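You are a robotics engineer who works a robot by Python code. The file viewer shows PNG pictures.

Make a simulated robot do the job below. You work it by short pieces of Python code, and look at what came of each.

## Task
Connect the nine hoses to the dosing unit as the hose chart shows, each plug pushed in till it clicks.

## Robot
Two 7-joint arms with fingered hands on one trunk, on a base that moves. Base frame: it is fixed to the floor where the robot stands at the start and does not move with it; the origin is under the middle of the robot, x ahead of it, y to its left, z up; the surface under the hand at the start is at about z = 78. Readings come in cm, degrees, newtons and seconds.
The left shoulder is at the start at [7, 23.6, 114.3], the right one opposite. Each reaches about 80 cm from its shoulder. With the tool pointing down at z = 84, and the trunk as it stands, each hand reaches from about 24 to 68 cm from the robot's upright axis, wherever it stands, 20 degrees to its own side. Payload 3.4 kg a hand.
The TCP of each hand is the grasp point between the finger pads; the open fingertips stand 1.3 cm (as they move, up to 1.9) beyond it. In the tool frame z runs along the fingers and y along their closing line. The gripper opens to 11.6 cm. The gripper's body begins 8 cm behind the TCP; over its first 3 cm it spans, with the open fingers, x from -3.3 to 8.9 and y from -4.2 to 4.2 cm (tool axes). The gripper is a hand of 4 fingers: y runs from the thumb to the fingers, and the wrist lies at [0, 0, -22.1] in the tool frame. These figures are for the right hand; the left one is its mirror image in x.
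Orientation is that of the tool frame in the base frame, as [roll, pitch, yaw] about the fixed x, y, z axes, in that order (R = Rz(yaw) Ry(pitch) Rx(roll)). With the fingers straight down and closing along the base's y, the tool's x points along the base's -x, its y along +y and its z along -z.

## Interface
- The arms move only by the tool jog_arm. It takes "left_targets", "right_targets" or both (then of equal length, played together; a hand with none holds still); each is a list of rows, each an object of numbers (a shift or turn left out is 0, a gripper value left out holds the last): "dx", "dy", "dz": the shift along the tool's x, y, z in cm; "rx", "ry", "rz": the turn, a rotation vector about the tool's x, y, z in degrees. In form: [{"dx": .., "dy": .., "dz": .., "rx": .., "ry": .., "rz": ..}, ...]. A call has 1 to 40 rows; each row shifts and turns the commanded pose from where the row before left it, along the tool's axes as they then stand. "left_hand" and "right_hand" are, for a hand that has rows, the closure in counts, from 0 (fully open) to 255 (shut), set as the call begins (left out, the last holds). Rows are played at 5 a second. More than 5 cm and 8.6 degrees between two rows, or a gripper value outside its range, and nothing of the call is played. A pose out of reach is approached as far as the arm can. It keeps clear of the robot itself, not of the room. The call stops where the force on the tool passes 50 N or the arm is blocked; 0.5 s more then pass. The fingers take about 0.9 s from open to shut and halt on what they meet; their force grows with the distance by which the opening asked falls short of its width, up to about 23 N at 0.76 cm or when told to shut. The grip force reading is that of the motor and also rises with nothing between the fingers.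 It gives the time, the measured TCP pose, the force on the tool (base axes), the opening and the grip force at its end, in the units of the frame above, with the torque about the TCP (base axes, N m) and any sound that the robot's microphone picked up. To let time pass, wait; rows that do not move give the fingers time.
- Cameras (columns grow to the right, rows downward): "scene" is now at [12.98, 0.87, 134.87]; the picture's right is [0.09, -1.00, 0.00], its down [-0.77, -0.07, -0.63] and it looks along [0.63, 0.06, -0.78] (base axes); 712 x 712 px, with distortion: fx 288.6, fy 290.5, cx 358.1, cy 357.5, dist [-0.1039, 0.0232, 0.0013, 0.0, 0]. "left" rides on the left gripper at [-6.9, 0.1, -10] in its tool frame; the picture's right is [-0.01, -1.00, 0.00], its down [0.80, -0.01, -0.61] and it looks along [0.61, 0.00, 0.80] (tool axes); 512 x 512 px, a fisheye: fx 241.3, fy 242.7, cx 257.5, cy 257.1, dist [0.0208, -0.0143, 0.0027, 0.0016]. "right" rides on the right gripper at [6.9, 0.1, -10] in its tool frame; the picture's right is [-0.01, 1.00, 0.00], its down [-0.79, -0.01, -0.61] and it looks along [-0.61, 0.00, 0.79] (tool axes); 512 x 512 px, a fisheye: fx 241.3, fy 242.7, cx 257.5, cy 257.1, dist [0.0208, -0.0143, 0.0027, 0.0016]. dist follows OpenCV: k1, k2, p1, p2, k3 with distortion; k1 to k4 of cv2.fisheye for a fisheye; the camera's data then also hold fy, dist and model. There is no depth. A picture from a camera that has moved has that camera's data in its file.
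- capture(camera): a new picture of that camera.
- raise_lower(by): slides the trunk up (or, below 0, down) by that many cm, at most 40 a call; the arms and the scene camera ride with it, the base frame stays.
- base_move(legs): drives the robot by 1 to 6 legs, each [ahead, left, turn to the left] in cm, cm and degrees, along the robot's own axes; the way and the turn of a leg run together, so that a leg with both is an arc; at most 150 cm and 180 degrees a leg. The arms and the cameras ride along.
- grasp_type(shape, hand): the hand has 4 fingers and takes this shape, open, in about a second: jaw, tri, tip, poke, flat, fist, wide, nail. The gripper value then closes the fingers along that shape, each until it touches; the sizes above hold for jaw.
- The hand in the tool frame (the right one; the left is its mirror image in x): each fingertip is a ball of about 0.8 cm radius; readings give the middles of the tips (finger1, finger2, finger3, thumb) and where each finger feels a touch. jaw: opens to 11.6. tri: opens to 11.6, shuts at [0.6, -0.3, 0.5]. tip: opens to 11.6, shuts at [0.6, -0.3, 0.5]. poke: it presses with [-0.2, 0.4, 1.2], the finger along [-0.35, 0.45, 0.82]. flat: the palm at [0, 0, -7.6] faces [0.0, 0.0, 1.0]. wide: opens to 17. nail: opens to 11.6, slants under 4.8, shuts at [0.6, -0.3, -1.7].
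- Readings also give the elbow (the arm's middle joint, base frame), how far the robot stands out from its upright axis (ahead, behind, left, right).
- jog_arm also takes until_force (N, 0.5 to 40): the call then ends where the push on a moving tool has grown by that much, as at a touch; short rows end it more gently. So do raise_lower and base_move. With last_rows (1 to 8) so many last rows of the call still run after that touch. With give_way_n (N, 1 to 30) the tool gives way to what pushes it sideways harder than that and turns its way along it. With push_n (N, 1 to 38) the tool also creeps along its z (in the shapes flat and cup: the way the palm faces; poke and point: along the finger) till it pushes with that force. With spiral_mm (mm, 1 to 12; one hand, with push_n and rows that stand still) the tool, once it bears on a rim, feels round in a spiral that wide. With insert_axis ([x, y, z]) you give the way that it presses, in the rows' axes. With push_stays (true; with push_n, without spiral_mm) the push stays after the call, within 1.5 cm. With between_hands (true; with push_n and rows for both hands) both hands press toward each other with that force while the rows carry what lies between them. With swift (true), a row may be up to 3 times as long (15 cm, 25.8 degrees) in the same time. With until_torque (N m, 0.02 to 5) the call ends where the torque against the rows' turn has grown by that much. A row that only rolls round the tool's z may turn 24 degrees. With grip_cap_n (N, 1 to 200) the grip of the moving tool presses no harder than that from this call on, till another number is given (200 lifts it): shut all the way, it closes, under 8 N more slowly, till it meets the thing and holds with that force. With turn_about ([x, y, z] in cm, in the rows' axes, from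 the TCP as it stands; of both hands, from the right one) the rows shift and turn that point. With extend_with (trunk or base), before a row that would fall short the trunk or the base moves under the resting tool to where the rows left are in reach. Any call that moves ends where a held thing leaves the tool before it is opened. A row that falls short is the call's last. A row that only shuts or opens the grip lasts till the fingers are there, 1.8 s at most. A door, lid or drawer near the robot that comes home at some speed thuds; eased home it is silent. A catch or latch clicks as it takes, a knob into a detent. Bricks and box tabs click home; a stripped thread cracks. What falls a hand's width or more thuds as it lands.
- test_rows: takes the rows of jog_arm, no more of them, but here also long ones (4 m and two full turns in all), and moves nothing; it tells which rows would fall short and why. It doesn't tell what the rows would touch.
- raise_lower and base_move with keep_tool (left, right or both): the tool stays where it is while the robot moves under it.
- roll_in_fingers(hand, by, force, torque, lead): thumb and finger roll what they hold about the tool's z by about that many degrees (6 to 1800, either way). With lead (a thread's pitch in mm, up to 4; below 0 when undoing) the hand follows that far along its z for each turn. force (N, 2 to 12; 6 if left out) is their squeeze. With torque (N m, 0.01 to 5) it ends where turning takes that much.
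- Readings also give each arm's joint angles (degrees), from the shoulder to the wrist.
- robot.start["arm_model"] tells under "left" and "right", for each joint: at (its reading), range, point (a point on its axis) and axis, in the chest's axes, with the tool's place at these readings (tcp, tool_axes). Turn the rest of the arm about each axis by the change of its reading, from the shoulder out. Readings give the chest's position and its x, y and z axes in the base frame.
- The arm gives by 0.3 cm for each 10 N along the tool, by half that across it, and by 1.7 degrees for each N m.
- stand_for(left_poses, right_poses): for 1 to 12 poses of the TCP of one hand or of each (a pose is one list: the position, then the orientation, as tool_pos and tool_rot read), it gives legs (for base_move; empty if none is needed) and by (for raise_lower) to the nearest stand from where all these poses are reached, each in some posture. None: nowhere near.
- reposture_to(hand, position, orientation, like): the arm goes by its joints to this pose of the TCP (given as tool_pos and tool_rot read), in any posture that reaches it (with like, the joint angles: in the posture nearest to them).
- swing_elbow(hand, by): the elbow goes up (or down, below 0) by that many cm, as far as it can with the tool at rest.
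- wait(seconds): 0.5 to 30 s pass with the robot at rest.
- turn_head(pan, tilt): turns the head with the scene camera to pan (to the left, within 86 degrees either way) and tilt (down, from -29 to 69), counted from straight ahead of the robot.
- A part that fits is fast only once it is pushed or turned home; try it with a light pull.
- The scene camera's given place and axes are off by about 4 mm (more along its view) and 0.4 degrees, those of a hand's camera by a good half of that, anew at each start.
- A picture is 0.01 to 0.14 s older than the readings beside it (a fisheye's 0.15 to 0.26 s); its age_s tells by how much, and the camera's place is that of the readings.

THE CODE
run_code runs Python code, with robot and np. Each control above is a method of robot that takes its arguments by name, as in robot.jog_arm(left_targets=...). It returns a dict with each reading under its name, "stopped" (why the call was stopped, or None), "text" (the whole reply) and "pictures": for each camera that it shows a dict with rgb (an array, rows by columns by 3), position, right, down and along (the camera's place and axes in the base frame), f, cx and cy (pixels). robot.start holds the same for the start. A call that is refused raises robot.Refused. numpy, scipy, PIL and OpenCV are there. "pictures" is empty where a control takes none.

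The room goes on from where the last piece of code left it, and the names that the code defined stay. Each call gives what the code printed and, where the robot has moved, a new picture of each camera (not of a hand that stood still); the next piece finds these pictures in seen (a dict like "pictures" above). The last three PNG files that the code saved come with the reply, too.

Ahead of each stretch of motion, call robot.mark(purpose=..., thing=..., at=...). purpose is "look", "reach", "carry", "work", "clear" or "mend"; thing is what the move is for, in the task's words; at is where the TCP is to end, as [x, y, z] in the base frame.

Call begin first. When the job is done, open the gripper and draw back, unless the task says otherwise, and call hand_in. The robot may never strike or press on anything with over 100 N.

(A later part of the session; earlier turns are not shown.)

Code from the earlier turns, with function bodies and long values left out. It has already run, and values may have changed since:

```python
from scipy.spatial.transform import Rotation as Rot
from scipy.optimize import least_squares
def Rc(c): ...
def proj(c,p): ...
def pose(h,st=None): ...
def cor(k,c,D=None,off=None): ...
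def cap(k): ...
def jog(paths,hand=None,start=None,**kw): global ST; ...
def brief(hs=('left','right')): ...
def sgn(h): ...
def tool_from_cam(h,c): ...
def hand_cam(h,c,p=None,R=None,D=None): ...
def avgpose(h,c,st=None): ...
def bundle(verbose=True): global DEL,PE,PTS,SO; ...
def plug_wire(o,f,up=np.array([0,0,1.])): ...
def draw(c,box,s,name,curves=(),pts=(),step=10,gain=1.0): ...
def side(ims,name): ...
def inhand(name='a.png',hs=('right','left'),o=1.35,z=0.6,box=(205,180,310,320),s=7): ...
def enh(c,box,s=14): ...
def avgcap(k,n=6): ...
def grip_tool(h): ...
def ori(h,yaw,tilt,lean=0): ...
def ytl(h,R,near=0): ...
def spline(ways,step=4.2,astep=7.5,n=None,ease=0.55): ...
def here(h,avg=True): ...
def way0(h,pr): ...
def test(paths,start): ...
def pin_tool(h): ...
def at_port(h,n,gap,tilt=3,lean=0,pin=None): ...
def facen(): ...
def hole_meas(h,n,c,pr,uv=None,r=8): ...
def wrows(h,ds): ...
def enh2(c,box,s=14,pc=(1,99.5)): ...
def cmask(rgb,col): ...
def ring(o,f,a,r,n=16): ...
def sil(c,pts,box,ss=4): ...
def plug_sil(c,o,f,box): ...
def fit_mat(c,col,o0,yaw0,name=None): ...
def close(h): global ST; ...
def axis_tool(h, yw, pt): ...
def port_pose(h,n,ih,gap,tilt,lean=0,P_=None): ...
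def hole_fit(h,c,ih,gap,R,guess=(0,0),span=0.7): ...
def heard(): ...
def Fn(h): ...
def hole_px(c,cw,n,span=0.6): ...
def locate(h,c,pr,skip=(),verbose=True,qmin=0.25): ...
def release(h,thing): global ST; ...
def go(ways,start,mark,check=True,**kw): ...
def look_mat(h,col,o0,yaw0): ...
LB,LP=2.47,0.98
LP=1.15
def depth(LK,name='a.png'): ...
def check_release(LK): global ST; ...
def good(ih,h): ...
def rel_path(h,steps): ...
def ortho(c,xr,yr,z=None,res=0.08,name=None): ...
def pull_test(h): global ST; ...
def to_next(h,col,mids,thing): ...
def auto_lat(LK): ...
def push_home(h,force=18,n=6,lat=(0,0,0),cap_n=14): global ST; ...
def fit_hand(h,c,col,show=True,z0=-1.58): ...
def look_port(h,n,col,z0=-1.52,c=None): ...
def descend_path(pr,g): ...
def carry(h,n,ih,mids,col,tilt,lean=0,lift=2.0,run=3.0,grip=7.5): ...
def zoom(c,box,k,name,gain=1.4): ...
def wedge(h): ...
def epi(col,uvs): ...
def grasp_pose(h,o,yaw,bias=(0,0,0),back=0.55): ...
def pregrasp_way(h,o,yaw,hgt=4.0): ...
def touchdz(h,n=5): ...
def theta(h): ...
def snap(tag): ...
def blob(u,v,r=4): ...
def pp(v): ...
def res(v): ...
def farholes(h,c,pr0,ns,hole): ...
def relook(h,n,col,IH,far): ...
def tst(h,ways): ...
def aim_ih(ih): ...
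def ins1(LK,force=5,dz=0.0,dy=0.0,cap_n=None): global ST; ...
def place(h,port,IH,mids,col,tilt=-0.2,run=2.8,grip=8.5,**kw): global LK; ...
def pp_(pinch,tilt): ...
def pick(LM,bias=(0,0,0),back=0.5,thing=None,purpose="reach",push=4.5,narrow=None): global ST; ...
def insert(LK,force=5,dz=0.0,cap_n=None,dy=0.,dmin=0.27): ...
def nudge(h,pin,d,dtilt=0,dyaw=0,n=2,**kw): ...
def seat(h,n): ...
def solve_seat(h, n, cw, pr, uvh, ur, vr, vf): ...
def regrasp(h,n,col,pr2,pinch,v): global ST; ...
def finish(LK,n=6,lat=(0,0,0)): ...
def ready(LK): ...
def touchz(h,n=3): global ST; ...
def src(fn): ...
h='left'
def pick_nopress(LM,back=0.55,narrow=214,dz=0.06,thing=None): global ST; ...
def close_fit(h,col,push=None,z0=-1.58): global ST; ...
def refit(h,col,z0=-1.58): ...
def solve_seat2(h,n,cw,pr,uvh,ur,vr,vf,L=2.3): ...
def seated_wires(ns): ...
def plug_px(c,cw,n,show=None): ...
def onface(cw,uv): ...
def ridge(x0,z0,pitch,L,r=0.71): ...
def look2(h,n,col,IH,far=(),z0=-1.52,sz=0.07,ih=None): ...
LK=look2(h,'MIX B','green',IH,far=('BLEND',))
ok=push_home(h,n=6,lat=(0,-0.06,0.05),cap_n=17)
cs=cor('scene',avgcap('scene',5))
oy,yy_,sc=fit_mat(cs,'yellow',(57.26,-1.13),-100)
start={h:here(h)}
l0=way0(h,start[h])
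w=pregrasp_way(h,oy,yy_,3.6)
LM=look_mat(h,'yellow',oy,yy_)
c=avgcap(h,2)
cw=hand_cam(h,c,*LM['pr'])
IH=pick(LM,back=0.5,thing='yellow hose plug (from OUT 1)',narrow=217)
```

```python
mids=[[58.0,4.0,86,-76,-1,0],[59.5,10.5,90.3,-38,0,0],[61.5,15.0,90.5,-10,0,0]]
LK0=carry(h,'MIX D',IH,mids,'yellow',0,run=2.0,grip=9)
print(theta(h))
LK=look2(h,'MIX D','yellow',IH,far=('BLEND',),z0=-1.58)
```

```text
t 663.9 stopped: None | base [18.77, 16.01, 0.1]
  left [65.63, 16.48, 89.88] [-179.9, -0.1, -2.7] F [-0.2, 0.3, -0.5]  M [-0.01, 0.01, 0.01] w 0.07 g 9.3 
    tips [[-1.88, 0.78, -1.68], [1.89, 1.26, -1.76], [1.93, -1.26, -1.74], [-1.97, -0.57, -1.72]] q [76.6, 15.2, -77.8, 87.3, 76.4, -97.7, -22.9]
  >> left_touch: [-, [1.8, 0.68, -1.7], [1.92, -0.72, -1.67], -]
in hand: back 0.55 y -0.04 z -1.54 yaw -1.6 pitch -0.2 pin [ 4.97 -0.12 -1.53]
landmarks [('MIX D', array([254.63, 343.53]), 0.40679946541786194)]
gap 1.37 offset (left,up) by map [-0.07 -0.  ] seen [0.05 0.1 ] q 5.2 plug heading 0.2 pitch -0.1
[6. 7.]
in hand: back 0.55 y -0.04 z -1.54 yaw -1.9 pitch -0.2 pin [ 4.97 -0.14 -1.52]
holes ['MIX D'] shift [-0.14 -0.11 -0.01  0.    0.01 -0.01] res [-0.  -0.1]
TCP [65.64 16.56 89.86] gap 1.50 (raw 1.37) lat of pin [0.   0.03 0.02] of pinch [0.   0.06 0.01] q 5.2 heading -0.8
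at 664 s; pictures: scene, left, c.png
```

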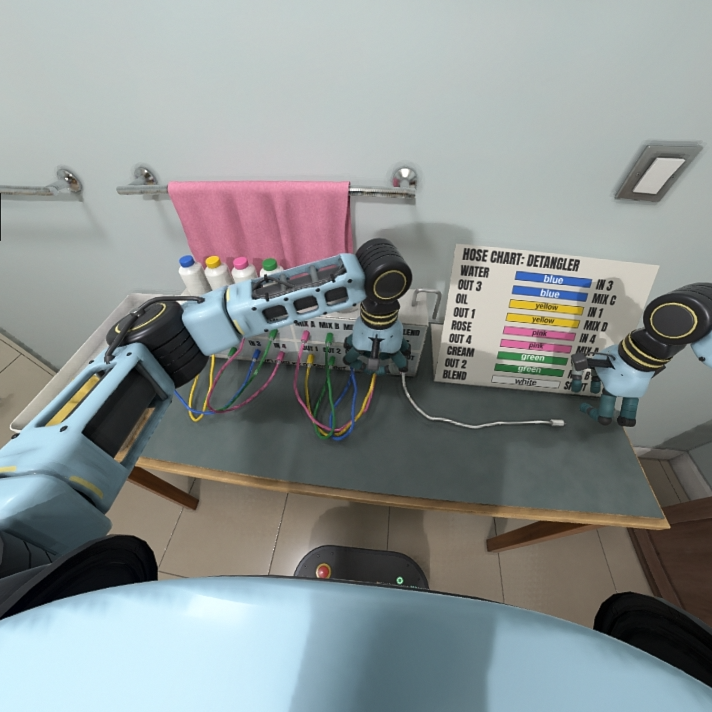

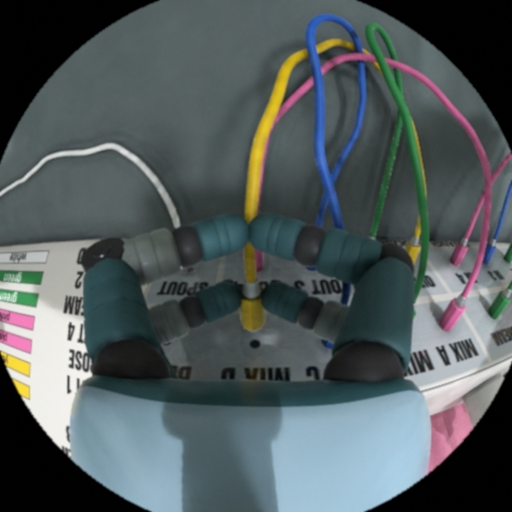

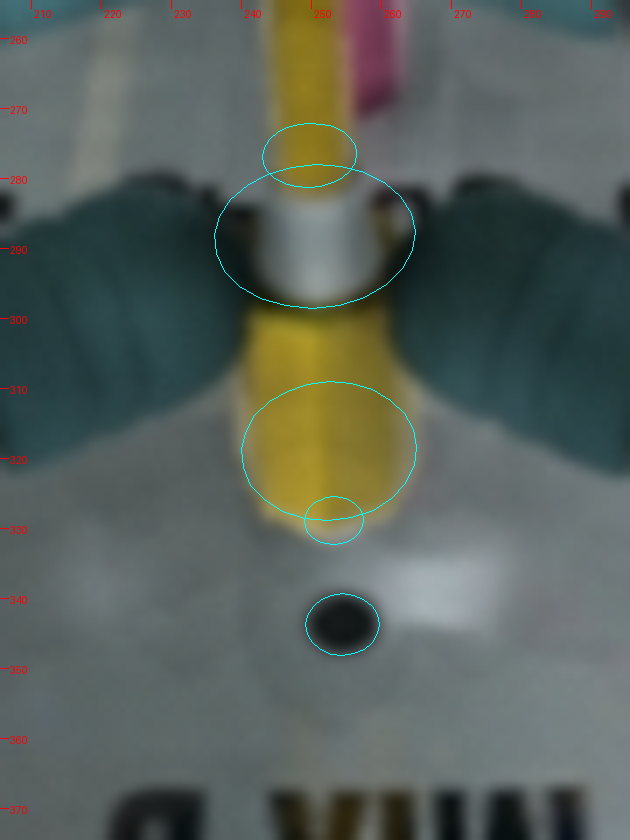

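```python
d=ins1(LK,force=5,dz=-0.07)
c,prx,ih=LK['last']; th=theta(h); print('TCP',prx[0],ytl(h,prx[1]),'theta',th)
trav=(prx[0]-LK['pr0'][0])@facen()-LK['gap']-(ih['back']-LK['ih']['back'])
print('depth by travel',trav)
if trav>0.25 and abs(prx[0][2]-89.8)<0.16 and np.mean(th)<22:
    lat=auto_lat(LK)*0.6+[0,0,float(np.clip(89.8-prx[0][2],-.1,.1))]; print(lat)
    ok=push_home(h,n=6,lat=lat,cap_n=17); print(ok,theta(h))
    c=avgcap(h,2); zoom(c,(206,255,296,365),7,'b.png')
    if ok: print(check_release(LK))
```

```text
t 666.2 stopped: stopped in row 9 (left hand): the force on the tool changed by as much as was asked; the commanded pose now lies on the row's line, as far along as the tool got | base [18.77, 16.01, 0.1]
  left [67.53, 16.48, 89.81] [-179.9, -0.2, -2.7] F [-0.2, -0.1, 0.4]  M [0.0, -0.01, 0.02] w 0.06 g 9.1 
    tips [[-1.88, 0.78, -1.68], [1.89, 1.26, -1.76], [1.93, -1.26, -1.74], [-1.97, -0.57, -1.72]] q [77.1, 13.3, -77.7, 81.9, 75.9, -97.0, -26.4]
  >> left_touch: [-, [1.79, 0.65, -1.69], [1.9, -0.69, -1.69], -]
  >> stopped in row 9 (left hand): the force on the tool changed by as much as was asked; the commanded pose now lies on the row's line, as far along as the tool got
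in hand: back 0.52 y -0.04 z -1.50 yaw -3.1 pitch 0.5 pin [ 4.99 -0.21 -1.53]
landmarks []
depth 0.54 (by travel 0.38) pin off axis [ 0.    0.17 -0.13] landmarks 0
TCP [67.52 16.52 89.72] [-2.71  0.18 -0.08] theta [7. 5.]
depth by travel 0.4091686842456169
[0.   0.03 0.08]
t 668.0 stopped: None | base [18.76, 16.01, 0.1]
  left [68.23, 16.43, 90.05] [-180.0, -0.2, -2.8] F [-13.2, 2.0, -0.7]  M [-0.01, -0.25, 0.04] w 0.02 g 16.9 
    tips [[-1.92, 0.69, -1.68], [1.89, 1.26, -1.76], [1.93, -1.26, -1.74], [-1.97, -0.57, -1.72]] q [77.4, 12.3, -77.7, 78.9, 75.8, -96.7, -28.4]
  >> left_touch: [-, [1.78, 0.69, -1.74], [1.89, -0.72, -1.63], -]
  >> heard: snap
True [ 2. 12.]
pull 0.91 force 2.4 [] [67.94, 16.63, 89.93] [2.4, -0.12, 1.24]
True
at 670 s; pictures: scene, left, a.png, b.png
```

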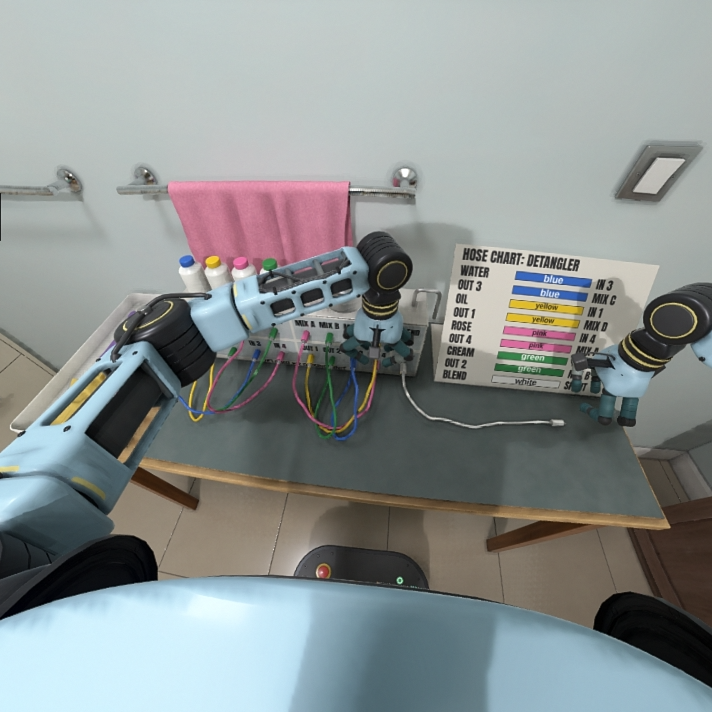

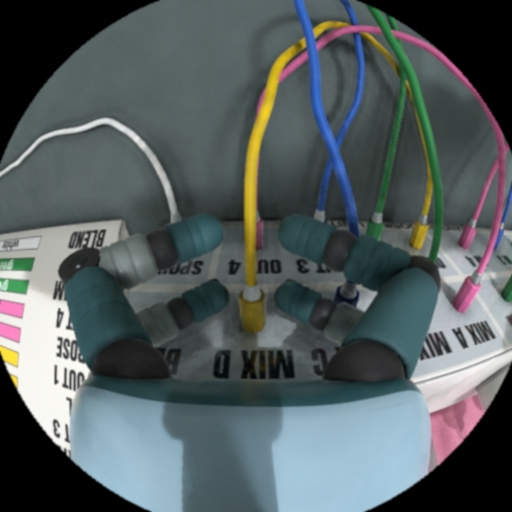

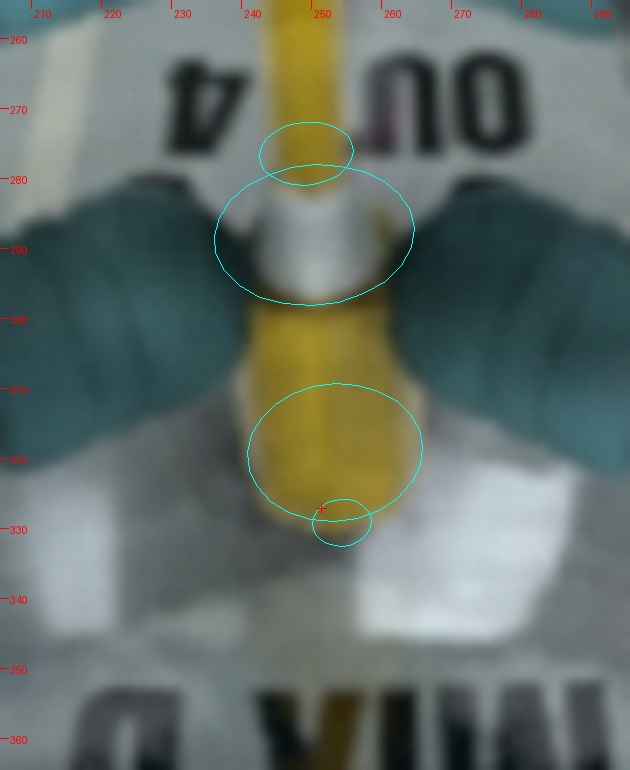

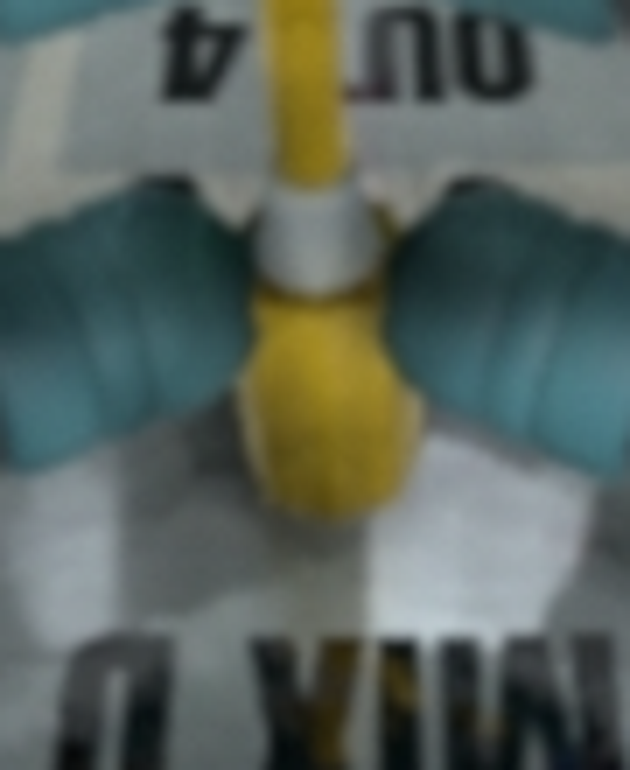

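```python
LKD=LK
cs=cor('scene',avgcap('scene',5)); ortho(cs,(50,74),(-30,20),res=0.05,name='b.png')
LMw=look_mat('right','white',(62.2,-22.3),-91)
ow,yw_=LMw['o'],LMw['yaw']
print(sgn('right'),pregrasp_way('right',ow,yw_,0))
print(tst('right',[pregrasp_way('right',ow,yw_,3.6),pregrasp_way('right',ow,yw_,0),[60.5,-14,85,-75,0,0],[59,-3,90,-42,0,0],[60.5,7,90.5,-10,0,0],[65.5,10.4,89.8,-1.4,0,0]]))
print(tst('left',[[67.3,16.6,93,-3,0,0],[62,22,97,-3,0,0],[52,38,102,0,0,0],[47,44,104,0,0,0]]))
```

```text
plug [ 62.12 -22.25  80.09] -88.7 score -3.73 vs expected [-0.08  0.05]
-1.0 [np.float64(62.084237550416866), np.float64(-20.85848766108689), np.float64(78.410325602827), np.float64(-88.72687682437628), -1.5, 0]
right hand would fall short: row 8 (row 8: the arm would meet the other arm; short by 1.3 cm and 2.0 degrees; the last pose is in reach with the trunk moved by -25.0 cm; with extend_with the robot looks for a place from which the rows are in reach)
right fingertips at the last pose, as now bent (base frame): [[63.6, 12.5, 91.4], [67.4, 12.4, 91.5], [67.3, 8.4, 91.4], [63.5, 8.5, 91.4]]
every row is in reach
left fingertips at the last pose, as now bent (base frame): [[45.0, 42.0, 105.7], [48.8, 42.0, 105.7], [48.7, 46.0, 105.7], [44.9, 46.0, 105.7]]
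at 670 s; pictures: scene, b.png, a.png
```

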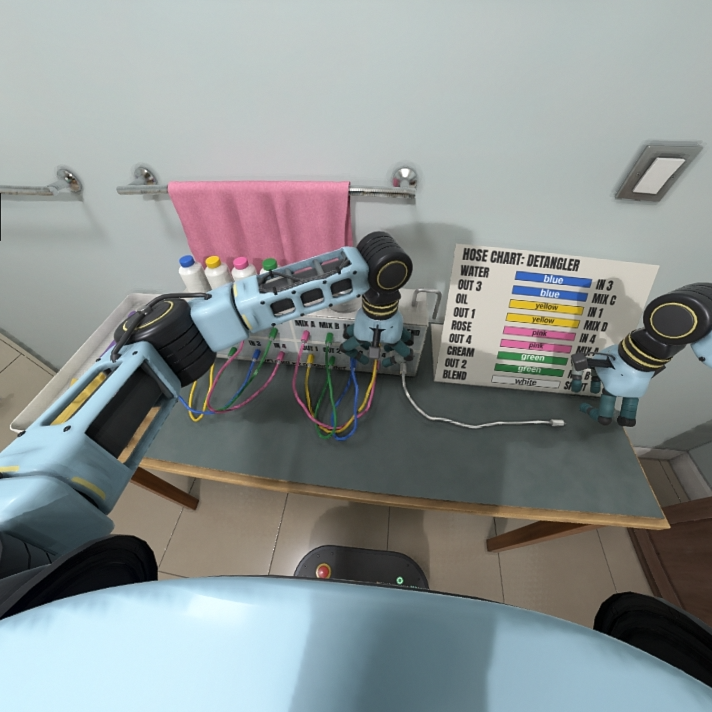

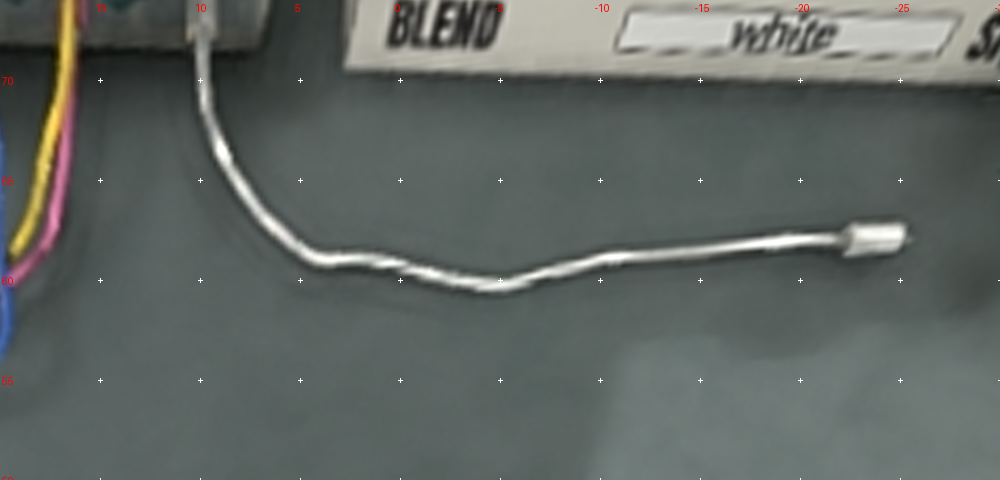

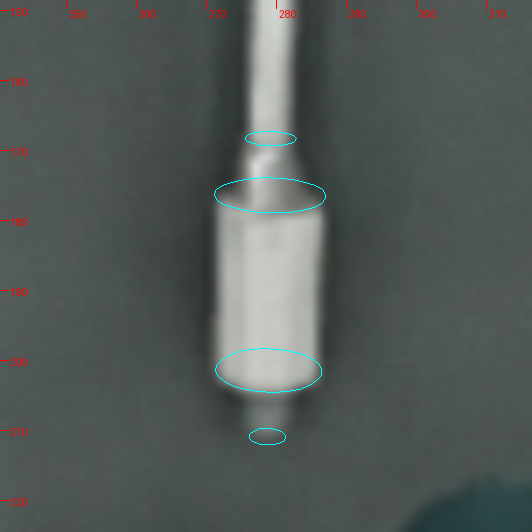

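```python
start={k:here(k) for k in ('left','right')}; l0=way0('left',start['left']); r0=way0('right',start['right'])
w=pregrasp_way('right',ow,yw_,3.6); r0a=np.array(r0,float); wa=np.array(w,float)
ways={'left':[l0,[l0[0]-0.6,l0[1],93,-3,0,0],[62,23,97.5,-2,0,0],[53,37,101,0,0,0],[46,47,102,0,0,0]],
      'right':[r0]+[list(r0a+(wa-r0a)*f) for f in (0.1,0.38,0.75,1.0)]}
go(ways,start,dict(purpose='reach',thing='white hose plug (from SPOUT)',at=np.round(pregrasp_way('right',ow,yw_,0)[:3],1).tolist()))
h='right'
LM=look_mat(h,'white',ow,yw_)
print(tst('right',[pregrasp_way('right',ow,yw_,0),[60.5,-14,85,-75,0,0],[59,-3,90,-42,0,0],[60.5,7,90.5,-10,0,0],[65.5,10.4,89.8,-1.4,0,0],[69,10.4,89.8,-1.4,0,0]]))
```

```text
t 674.4 stopped: None | base [18.77, 16.01, 0.1]
  left [46.01, 47.02, 102.06] [179.9, -0.2, 0.1] F [-0.2, -0.3, -0.5]  M [0.02, 0.02, -0.02] w 2.4 g 0.0 
    tips [[-1.84, 2.05, -1.68], [1.87, 2.02, -1.79], [1.9, -2.0, -1.86], [-1.92, -2.01, -1.77]] q [83.8, 99.1, -59.0, 144.1, 111.0, -103.1, -42.1]
  right [62.06, -20.85, 82.0] [180.0, -1.6, 91.4] F [0.8, -0.1, -0.6]  M [-0.01, 0.01, 0.02] w 2.41 g 0.0 
    tips [[1.93, 2.01, -1.69], [-1.93, 1.97, -1.79], [-1.91, -2.03, -1.72], [1.84, -2.0, -1.65]] q [66.1, 75.6, -80.9, 104.1, 82.2, -77.0, 27.3]
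plug [ 62.05 -22.14  80.09] -89.3 score -2.76 vs expected [-0.06  0.11]
every row is in reach
right fingertips at the last pose, as now bent (base frame): [[67.2, 12.4, 91.3], [71.0, 12.3, 91.4], [70.9, 8.3, 91.3], [67.1, 8.4, 91.3]]
at 674 s; pictures: scene, right, left, a.png
```

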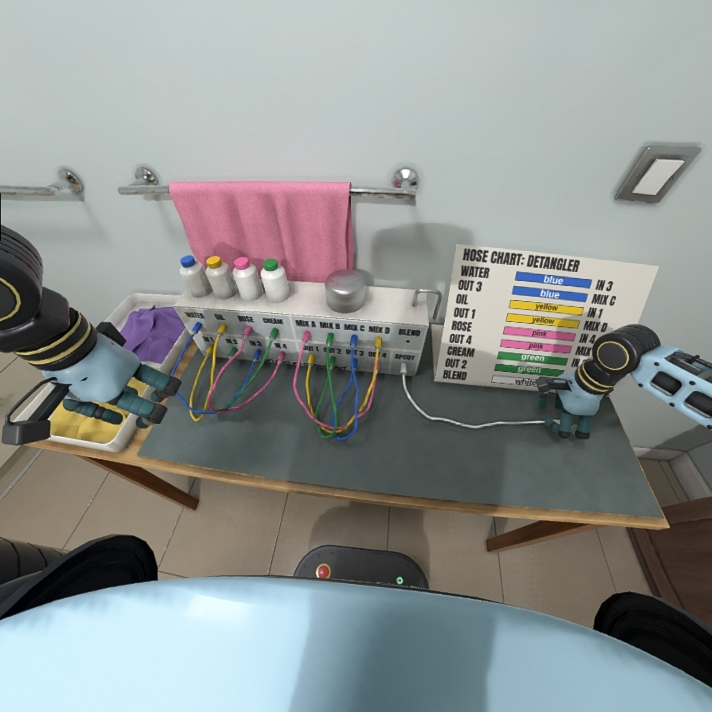

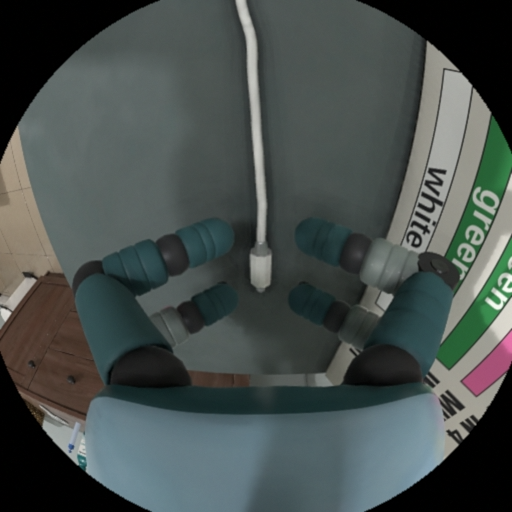

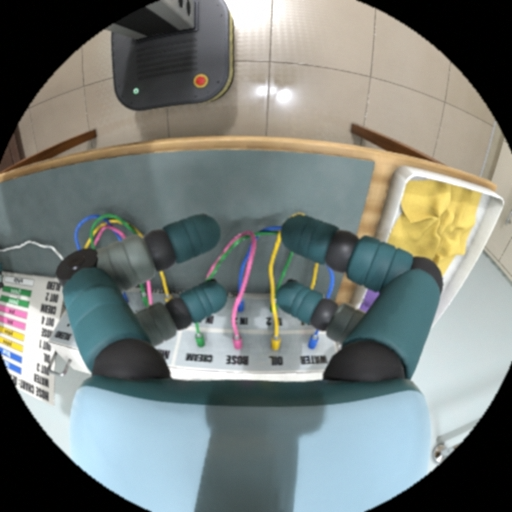

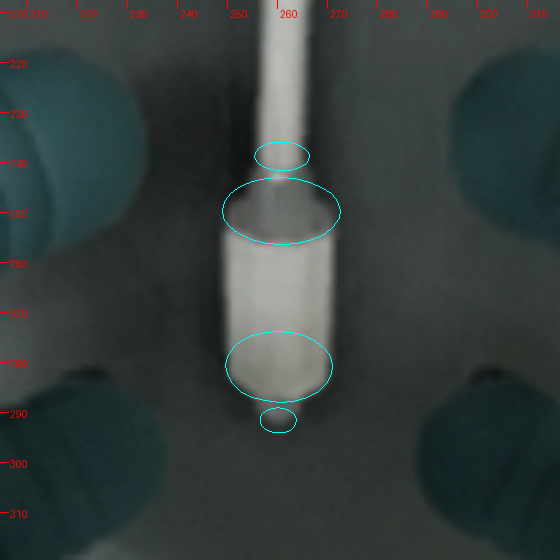

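```python
ct=hand_cam('right',cap('right')); print(proj(ct,[[-1.9,0,-1.72],[-5,0,-1.6]]))
IH=pick(LM,back=0.5,thing='white hose plug (from SPOUT)'); print(good(IH,h) if IH else None,theta(h))
```

```text
[[262.15 300.8 ]
 [261.83 334.22]]
t 677.1 stopped: stopped in row 8 (right hand): the force on the tool changed by as much as was asked; the commanded pose now lies on the row's line, as far along as the tool got | base [18.77, 16.0, 0.1]
  right [62.14, -20.73, 78.43] [-179.9, -1.0, 90.4] F [-0.5, -0.4, 2.0]  M [-0.1, 0.0, 0.0] w 2.41 g 0.1 
    tips [[1.93, 2.01, -1.69], [-1.93, 1.97, -1.79], [-1.94, -1.99, -1.84], [1.84, -2.0, -1.65]] q [62.6, 73.1, -82.4, 101.3, 79.3, -72.7, 28.7]
  >> right_touch: [-, [-2.31, 1.79, -0.82], [-2.29, -1.83, -0.83], -]
  >> stopped in row 8 (right hand): the force on the tool changed by as much as was asked; the commanded pose now lies on the row's line, as far along as the tool got
t 679.5 stopped: None | base [18.77, 16.0, 0.1]
  right [62.13, -20.73, 78.4] [180.0, -1.0, 90.4] F [0.4, -0.5, 3.7] [0.19, 0.1, 4.63] M [-0.05, 0.01, 0.03] w 0.12 g 4.9 
    tips [[1.9, 0.89, -1.72], [-1.93, 1.13, -1.78], [-1.9, -1.24, -1.83], [1.87, -0.77, -1.71]] q [62.5, 73.2, -82.4, 101.3, 79.2, -72.6, 28.6]
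  >> right_touch: [[1.43, 0.52, -1.02], [-1.94, 0.71, -1.48], [-1.84, -0.69, -1.43], -]
in hand: back 0.45 y 0.01 z -1.57 yaw -0.4 pitch 0.1 pin [-5.07 -0.01 -1.57]
ball height 80.19
True [36. 36.]
at 680 s; pictures: scene, right, b.png
```

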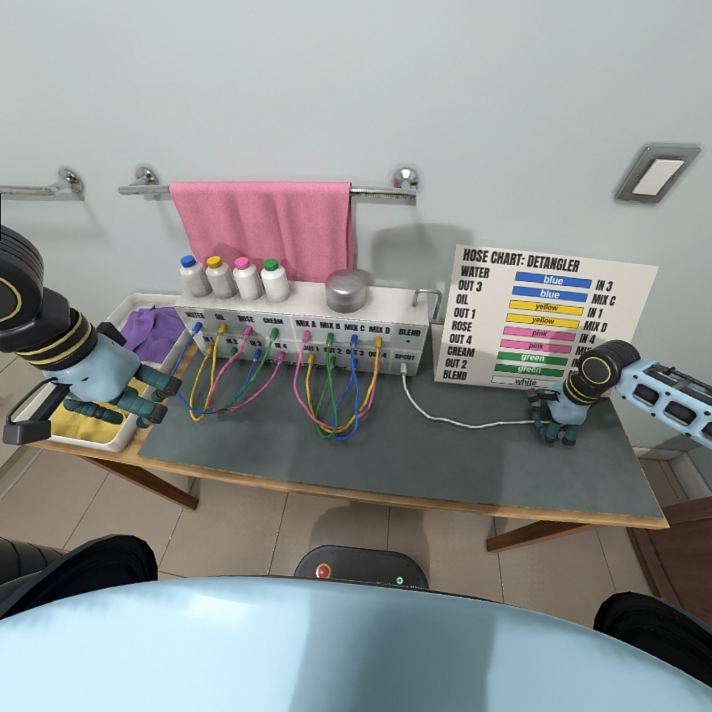

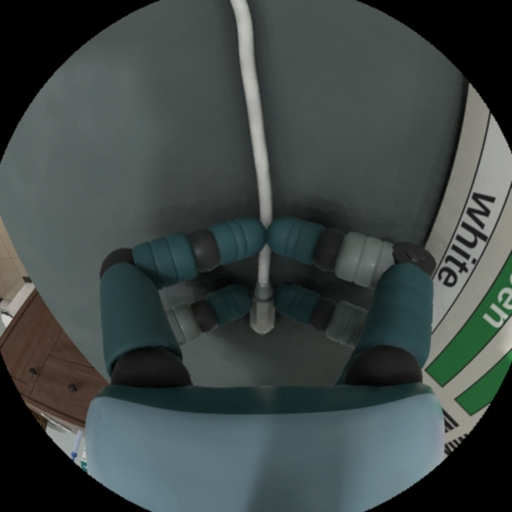

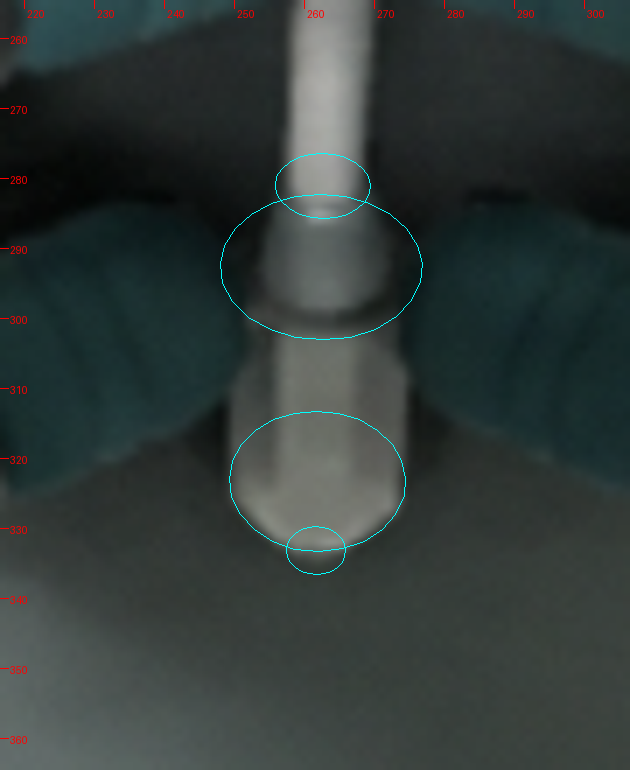

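```python
robot.mark(purpose='carry',thing='white hose plug to BLEND',at=[65.5,10.4,89.8])
p,R=pose(h); jog({h:[(p+[0,0.05,0.6],R),(p+[0,0.2,1.7],R)]},grip_cap_n=9); brief((h,)); print(theta(h))
IH2=refit(h,'white',z0=-1.55)
```

```text
t 680.5 stopped: None | base [18.77, 16.01, 0.1]
  right [62.06, -20.46, 79.95] [180.0, -1.1, 90.3] F [-1.0, 0.3, -0.8]  M [0.0, 0.0, -0.01] w 0.09 g 9.1 
    tips [[1.86, 0.8, -1.66], [-1.93, 1.19, -1.82], [-1.9, -1.24, -1.83], [1.85, -0.57, -1.68]] q [63.6, 74.1, -81.2, 103.0, 80.1, -74.8, 29.0]
  >> right_touch: [-, [-1.87, 0.73, -1.62], [-1.89, -0.74, -1.51], -]
[23. 33.]
in hand: back 0.40 y -0.01 z -1.53 yaw 0.4 pitch 0.5 pin [-5.12  0.02 -1.56]
ball height 81.69 theta [23. 33.]
at 681 s; pictures: scene, right, b.png
```

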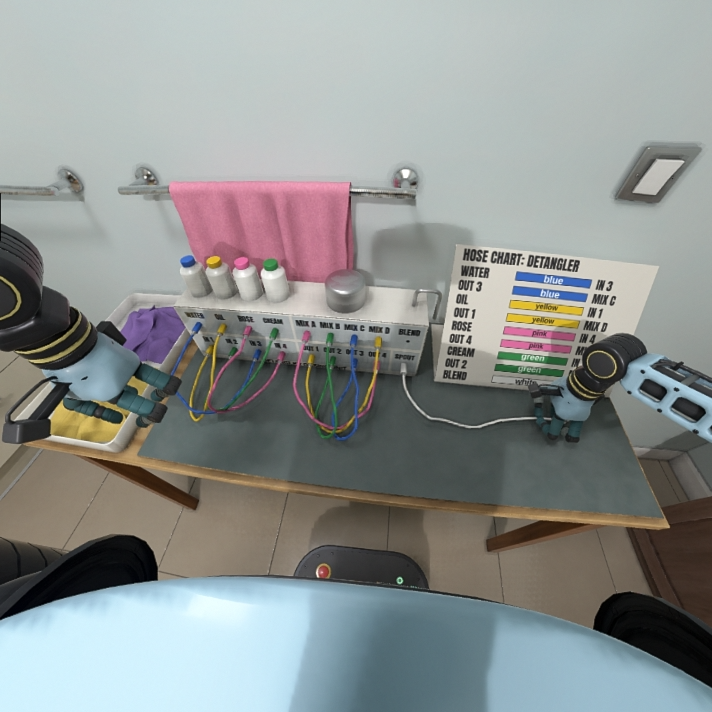

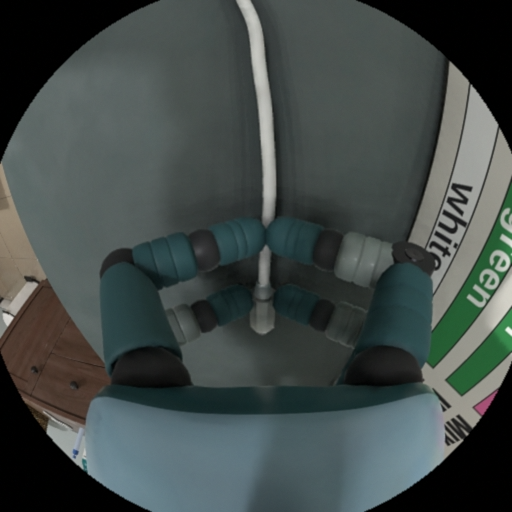

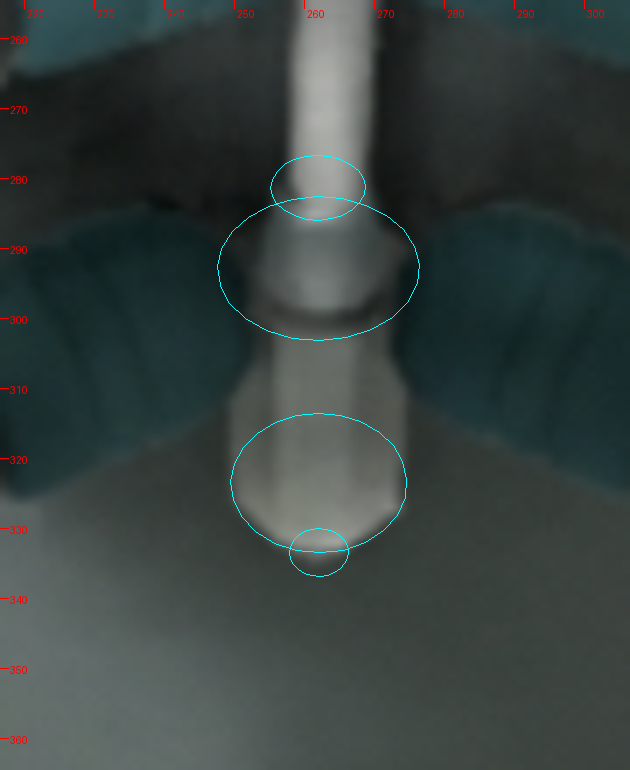

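```python
IH=IH2; ia=aim_ih(IH); print(ia['pin'])
start={h:IH['pr']}; l0=way0(h,start[h])
end=port_pose(h,'BLEND',ia,1.3,0); pre=port_pose(h,'BLEND',ia,1.3+2.6,0); print(end)
go({h:[l0,[60.8,-13.5,85,-77,-1,0],[59,-3,89.8,-42,0,0],[60.3,7.2,90.4,-10,0,0],pre,end]},start,dict(purpose='carry',thing='white hose plug to BLEND',at=[float(a) for a in np.round(end[:3],1)]),grip_cap_n=9)
print(theta(h))
c=avgcap(h,5); pr0=avgpose(h,c); print(pr0[0],ytl(h,pr0[1])); cw=hand_cam(h,c,*pr0)
draw(hand_cam(h,c),(217,255,307,375),7,'a.png',plug_wire(IH['o'],IH['f']),[pr0[1].T@(PTS['BLEND']-pr0[0])],gain=1.3)
draw(cw,(150,190,512,420),4,'b.png',seated_wires(('OUT 3','OUT 1','IN 4','IN 3','CREAM','OUT 2','OUT 4','SPOUT','MIX A','MIX B','MIX C','MIX D')),[PTS['BLEND']],step=20,gain=1.3)
```

```text
[-5.12  0.02 -1.53]
[np.float64(65.41299659967035), np.float64(10.5286148567453), np.float64(89.85752848146264), np.float64(-1.7561248061965662), 0, 0]
t 685.1 stopped: None | base [18.77, 16.01, 0.1]
  right [65.17, 10.56, 90.13] [179.8, 0.0, 178.4] F [-0.7, -1.2, 0.0]  M [-0.01, -0.01, 0.02] w 0.1 g 8.8 
    tips [[1.86, 0.8, -1.66], [-1.93, 1.19, -1.82], [-1.95, -1.2, -1.86], [1.85, -0.57, -1.68]] q [80.1, 25.6, -81.7, 95.4, 81.5, -94.4, -19.6]
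  >> right_touch: [-, [-1.88, 0.71, -1.58], [-1.86, -0.67, -1.6], -]
[27. 26.]
[65.19 10.52 90.08] [-1.6   0.03 -0.21]
at 685 s; pictures: scene, right, a.png, b.png
```

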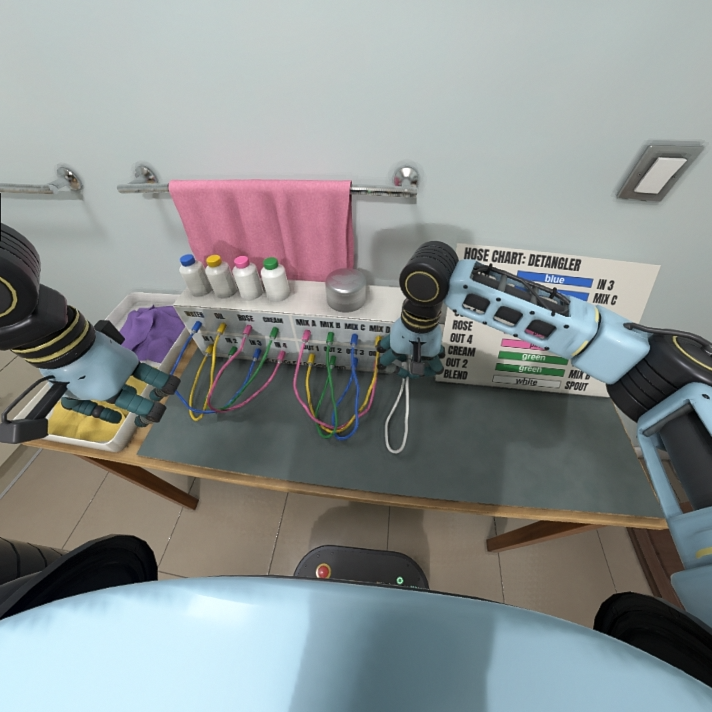

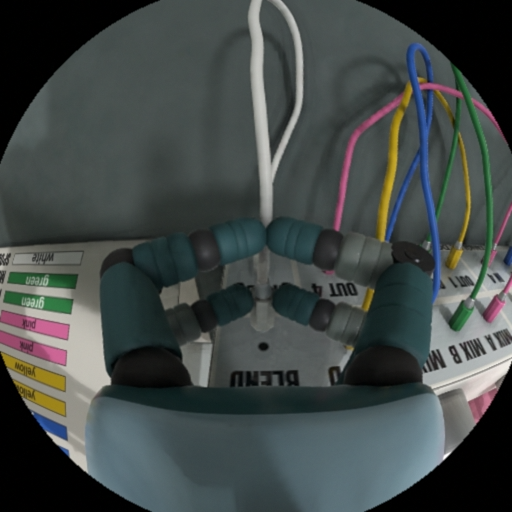

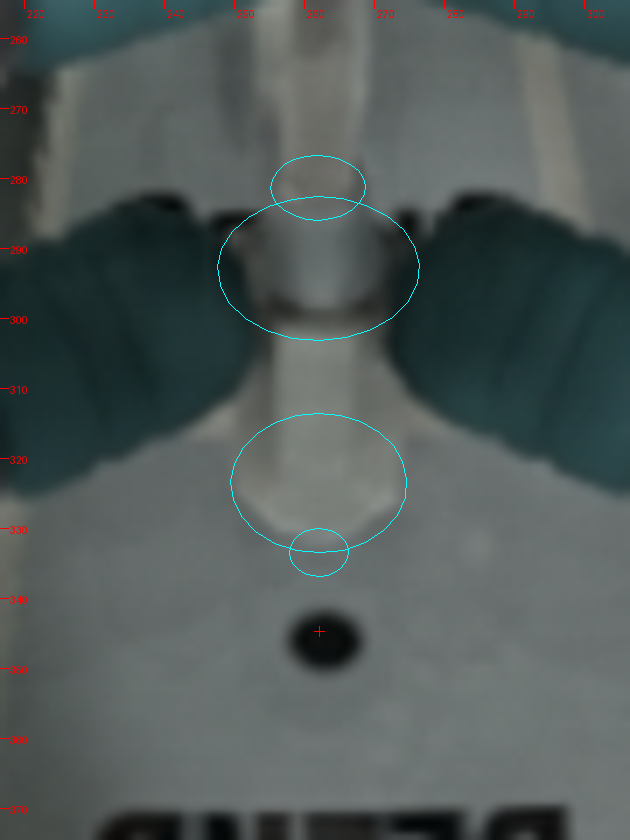

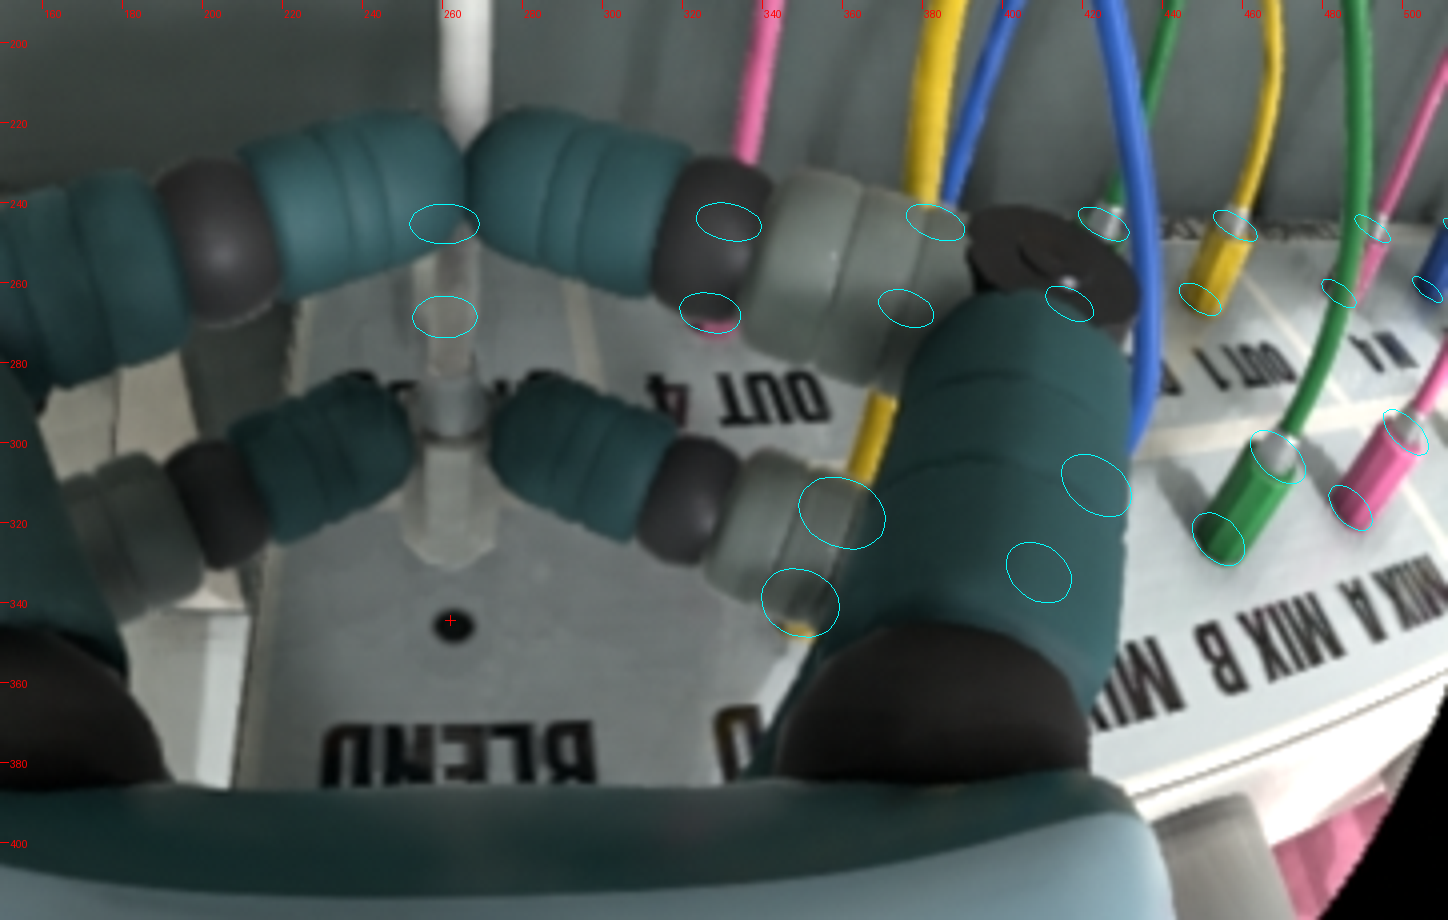

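```python
cD=LKD['c']; cwD=hand_cam('left',cD,*LKD['pr'])
for n in ('MIX A','IN 4','CREAM','OUT 1'): print('left at MIX D',n,plug_px(cD,cwD,n)[1:])
obs={}
for n in ('MIX B','MIX A','OUT 1'):
    r=plug_px(c,cw,n); print(n,r); obs[n]=r[0]
f_=axis_tool(h,0.3,-0.8); o_=np.array([-1.9,-0.01,-1.49])-f_*0.41
ihw=dict(o=o_,f=f_,pin=o_+f_*(LB+LP),back=0.41,y=-0.01,z=-1.49,yaw=0.3,pitch=-0.8,h=h); print(ihw['pin'])
LK=look2(h,'BLEND','white',IH,ih=ihw)
uvh=hole_px(c,cw,'BLEND')[0]; print(uvh)
def pp2(v): return pr0[0]+v[:3],Rot.from_rotvec(np.radians(v[3:])).as_matrix()@pr0[1]
X=np.array([PTS['BLEND']]+[PTS[n]-facen()*LB/2 for n in obs]); U=np.array([uvh]+list(obs.values())); sg=np.array([[.3]]+[[.8]]*3)
sol=least_squares(lambda v:np.r_[((proj(hand_cam(h,c,*pp2(v)),X)-U)/sg).ravel(),v[:3]/[.25,.25,.15],v[3:]/.25],np.zeros(6)); print(sol.x,sol.fun[:8])
prW=pp2(sol.x); d=PTS['BLEND']-prW[0]-prW[1]@ihw['pin']; print('gap',d@facen(),'lat',d-(d@facen())*facen())
```

```text
left at MIX D MIX A (0.9235728979110718, array([ 1.26, -1.37]))
left at MIX D IN 4 (0.909604549407959, array([ 0.88, -0.48]))
left at MIX D CREAM (0.7795090079307556, array([ 1.32, -0.75]))
left at MIX D OUT 1 (0.5275616645812988, array([ 1.37, -2.62]))
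MIX B (array([461.93, 314.54]), 0.8370249271392822, array([0.4, 0.2]))
MIX A (array([494.46, 307.45]), 0.8894816040992737, array([0.41, 0.19]))
OUT 1 (array([453.77, 255.93]), 0.8555964231491089, array([-0.23,  0.65]))
[-5.11  0.01 -1.45]
holes ['BLEND'] shift [-0.15 -0.06 -0.02  0.    0.01 -0.  ] res [-0.  -0.1]
TCP [65.19 10.52 90.08] gap 1.68 (raw 1.54) lat of pin [ 0.    0.08 -0.12] of pinch [ 0.    0.08 -0.16] q 5.8 heading -1.3
[263.02 346.07]
[-0.06 -0.05 -0.06  0.13  0.06 -0.07] [-0.01 -0.19 -0.07  0.41 -0.26  0.19  0.48 -0.27]
gap 1.5991843212942238 lat [ 0.    0.07 -0.07]
at 685 s; pictures: c.png
```

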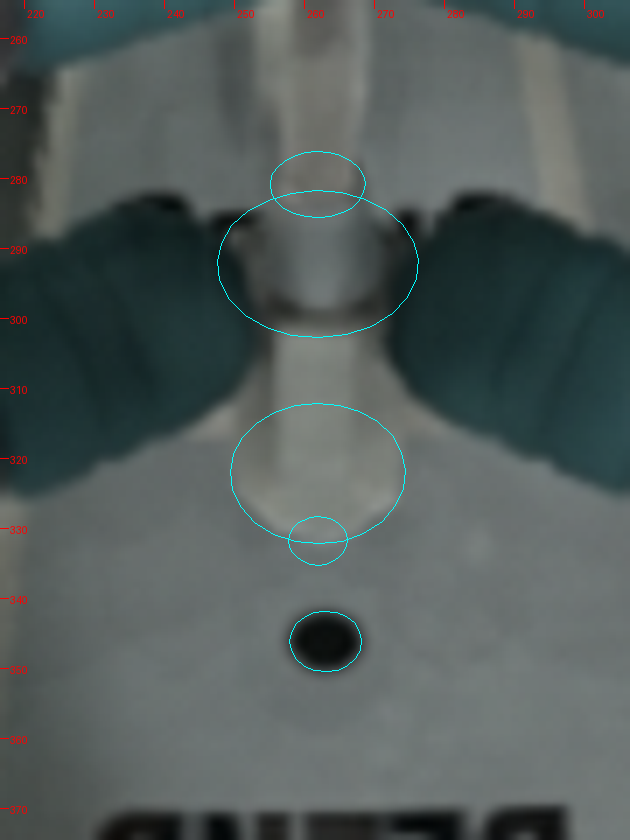

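```python
n_=facen(); lat=np.array([0,0.055,-0.2]); gap=1.66; a=gap-0.45
ds=np.cumsum([lat*0.65+n_*a*0.48,lat*0.35+n_*a*0.52,n_*0.27,n_*0.2,n_*0.15]+[n_*0.12]*6,0)
p,R=pose(h)
robot.mark(purpose='work',thing='white hose plug into BLEND',at=(pr0[0]+lat+n_*(gap+1.1)).round(1).tolist())
jog({h:[(p+d,R) for d in ds]},until_force=5); brief((h,)); print(theta(h))
c1=avgcap(h,4); pr1=avgpose(h,c1); print(pr1[0],ytl(h,pr1[1]),'depth by travel',(pr1[0]-pr0[0])@facen()-gap)
draw(hand_cam(h,c1),(217,255,307,375),7,'a.png',plug_wire(ihw['o'],ihw['f']),[pr1[1].T@(PTS['BLEND']-pr1[0]-[-0.15,-0.06,-0.02])],gain=1.5)
```

```text
t 687.9 stopped: stopped in row 11 (right hand): the force on the tool changed by as much as was asked; the commanded pose now lies on the row's line, as far along as the tool got | base [18.77, 16.01, 0.1]
  right [67.41, 10.54, 89.91] [179.7, 0.2, 178.5] F [-0.8, 1.9, 0.4]  M [-0.03, -0.03, 0.06] w 0.1 g 8.7 
    tips [[1.86, 0.8, -1.66], [-1.93, 1.19, -1.82], [-1.95, -1.2, -1.86], [1.85, -0.57, -1.68]] q [80.3, 23.5, -81.6, 89.2, 80.9, -93.9, -23.8]
  >> right_touch: [-, [-1.89, 0.68, -1.61], [-1.86, -0.75, -1.56], -]
  >> stopped in row 11 (right hand): the force on the tool changed by as much as was asked; the commanded pose now lies on the row's line, as far along as the tool got
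[22. 34.]
[67.38 10.51 89.94] [-1.55  0.2  -0.37] depth by travel 0.5277937352946187
at 688 s; pictures: scene, right, a.png
```

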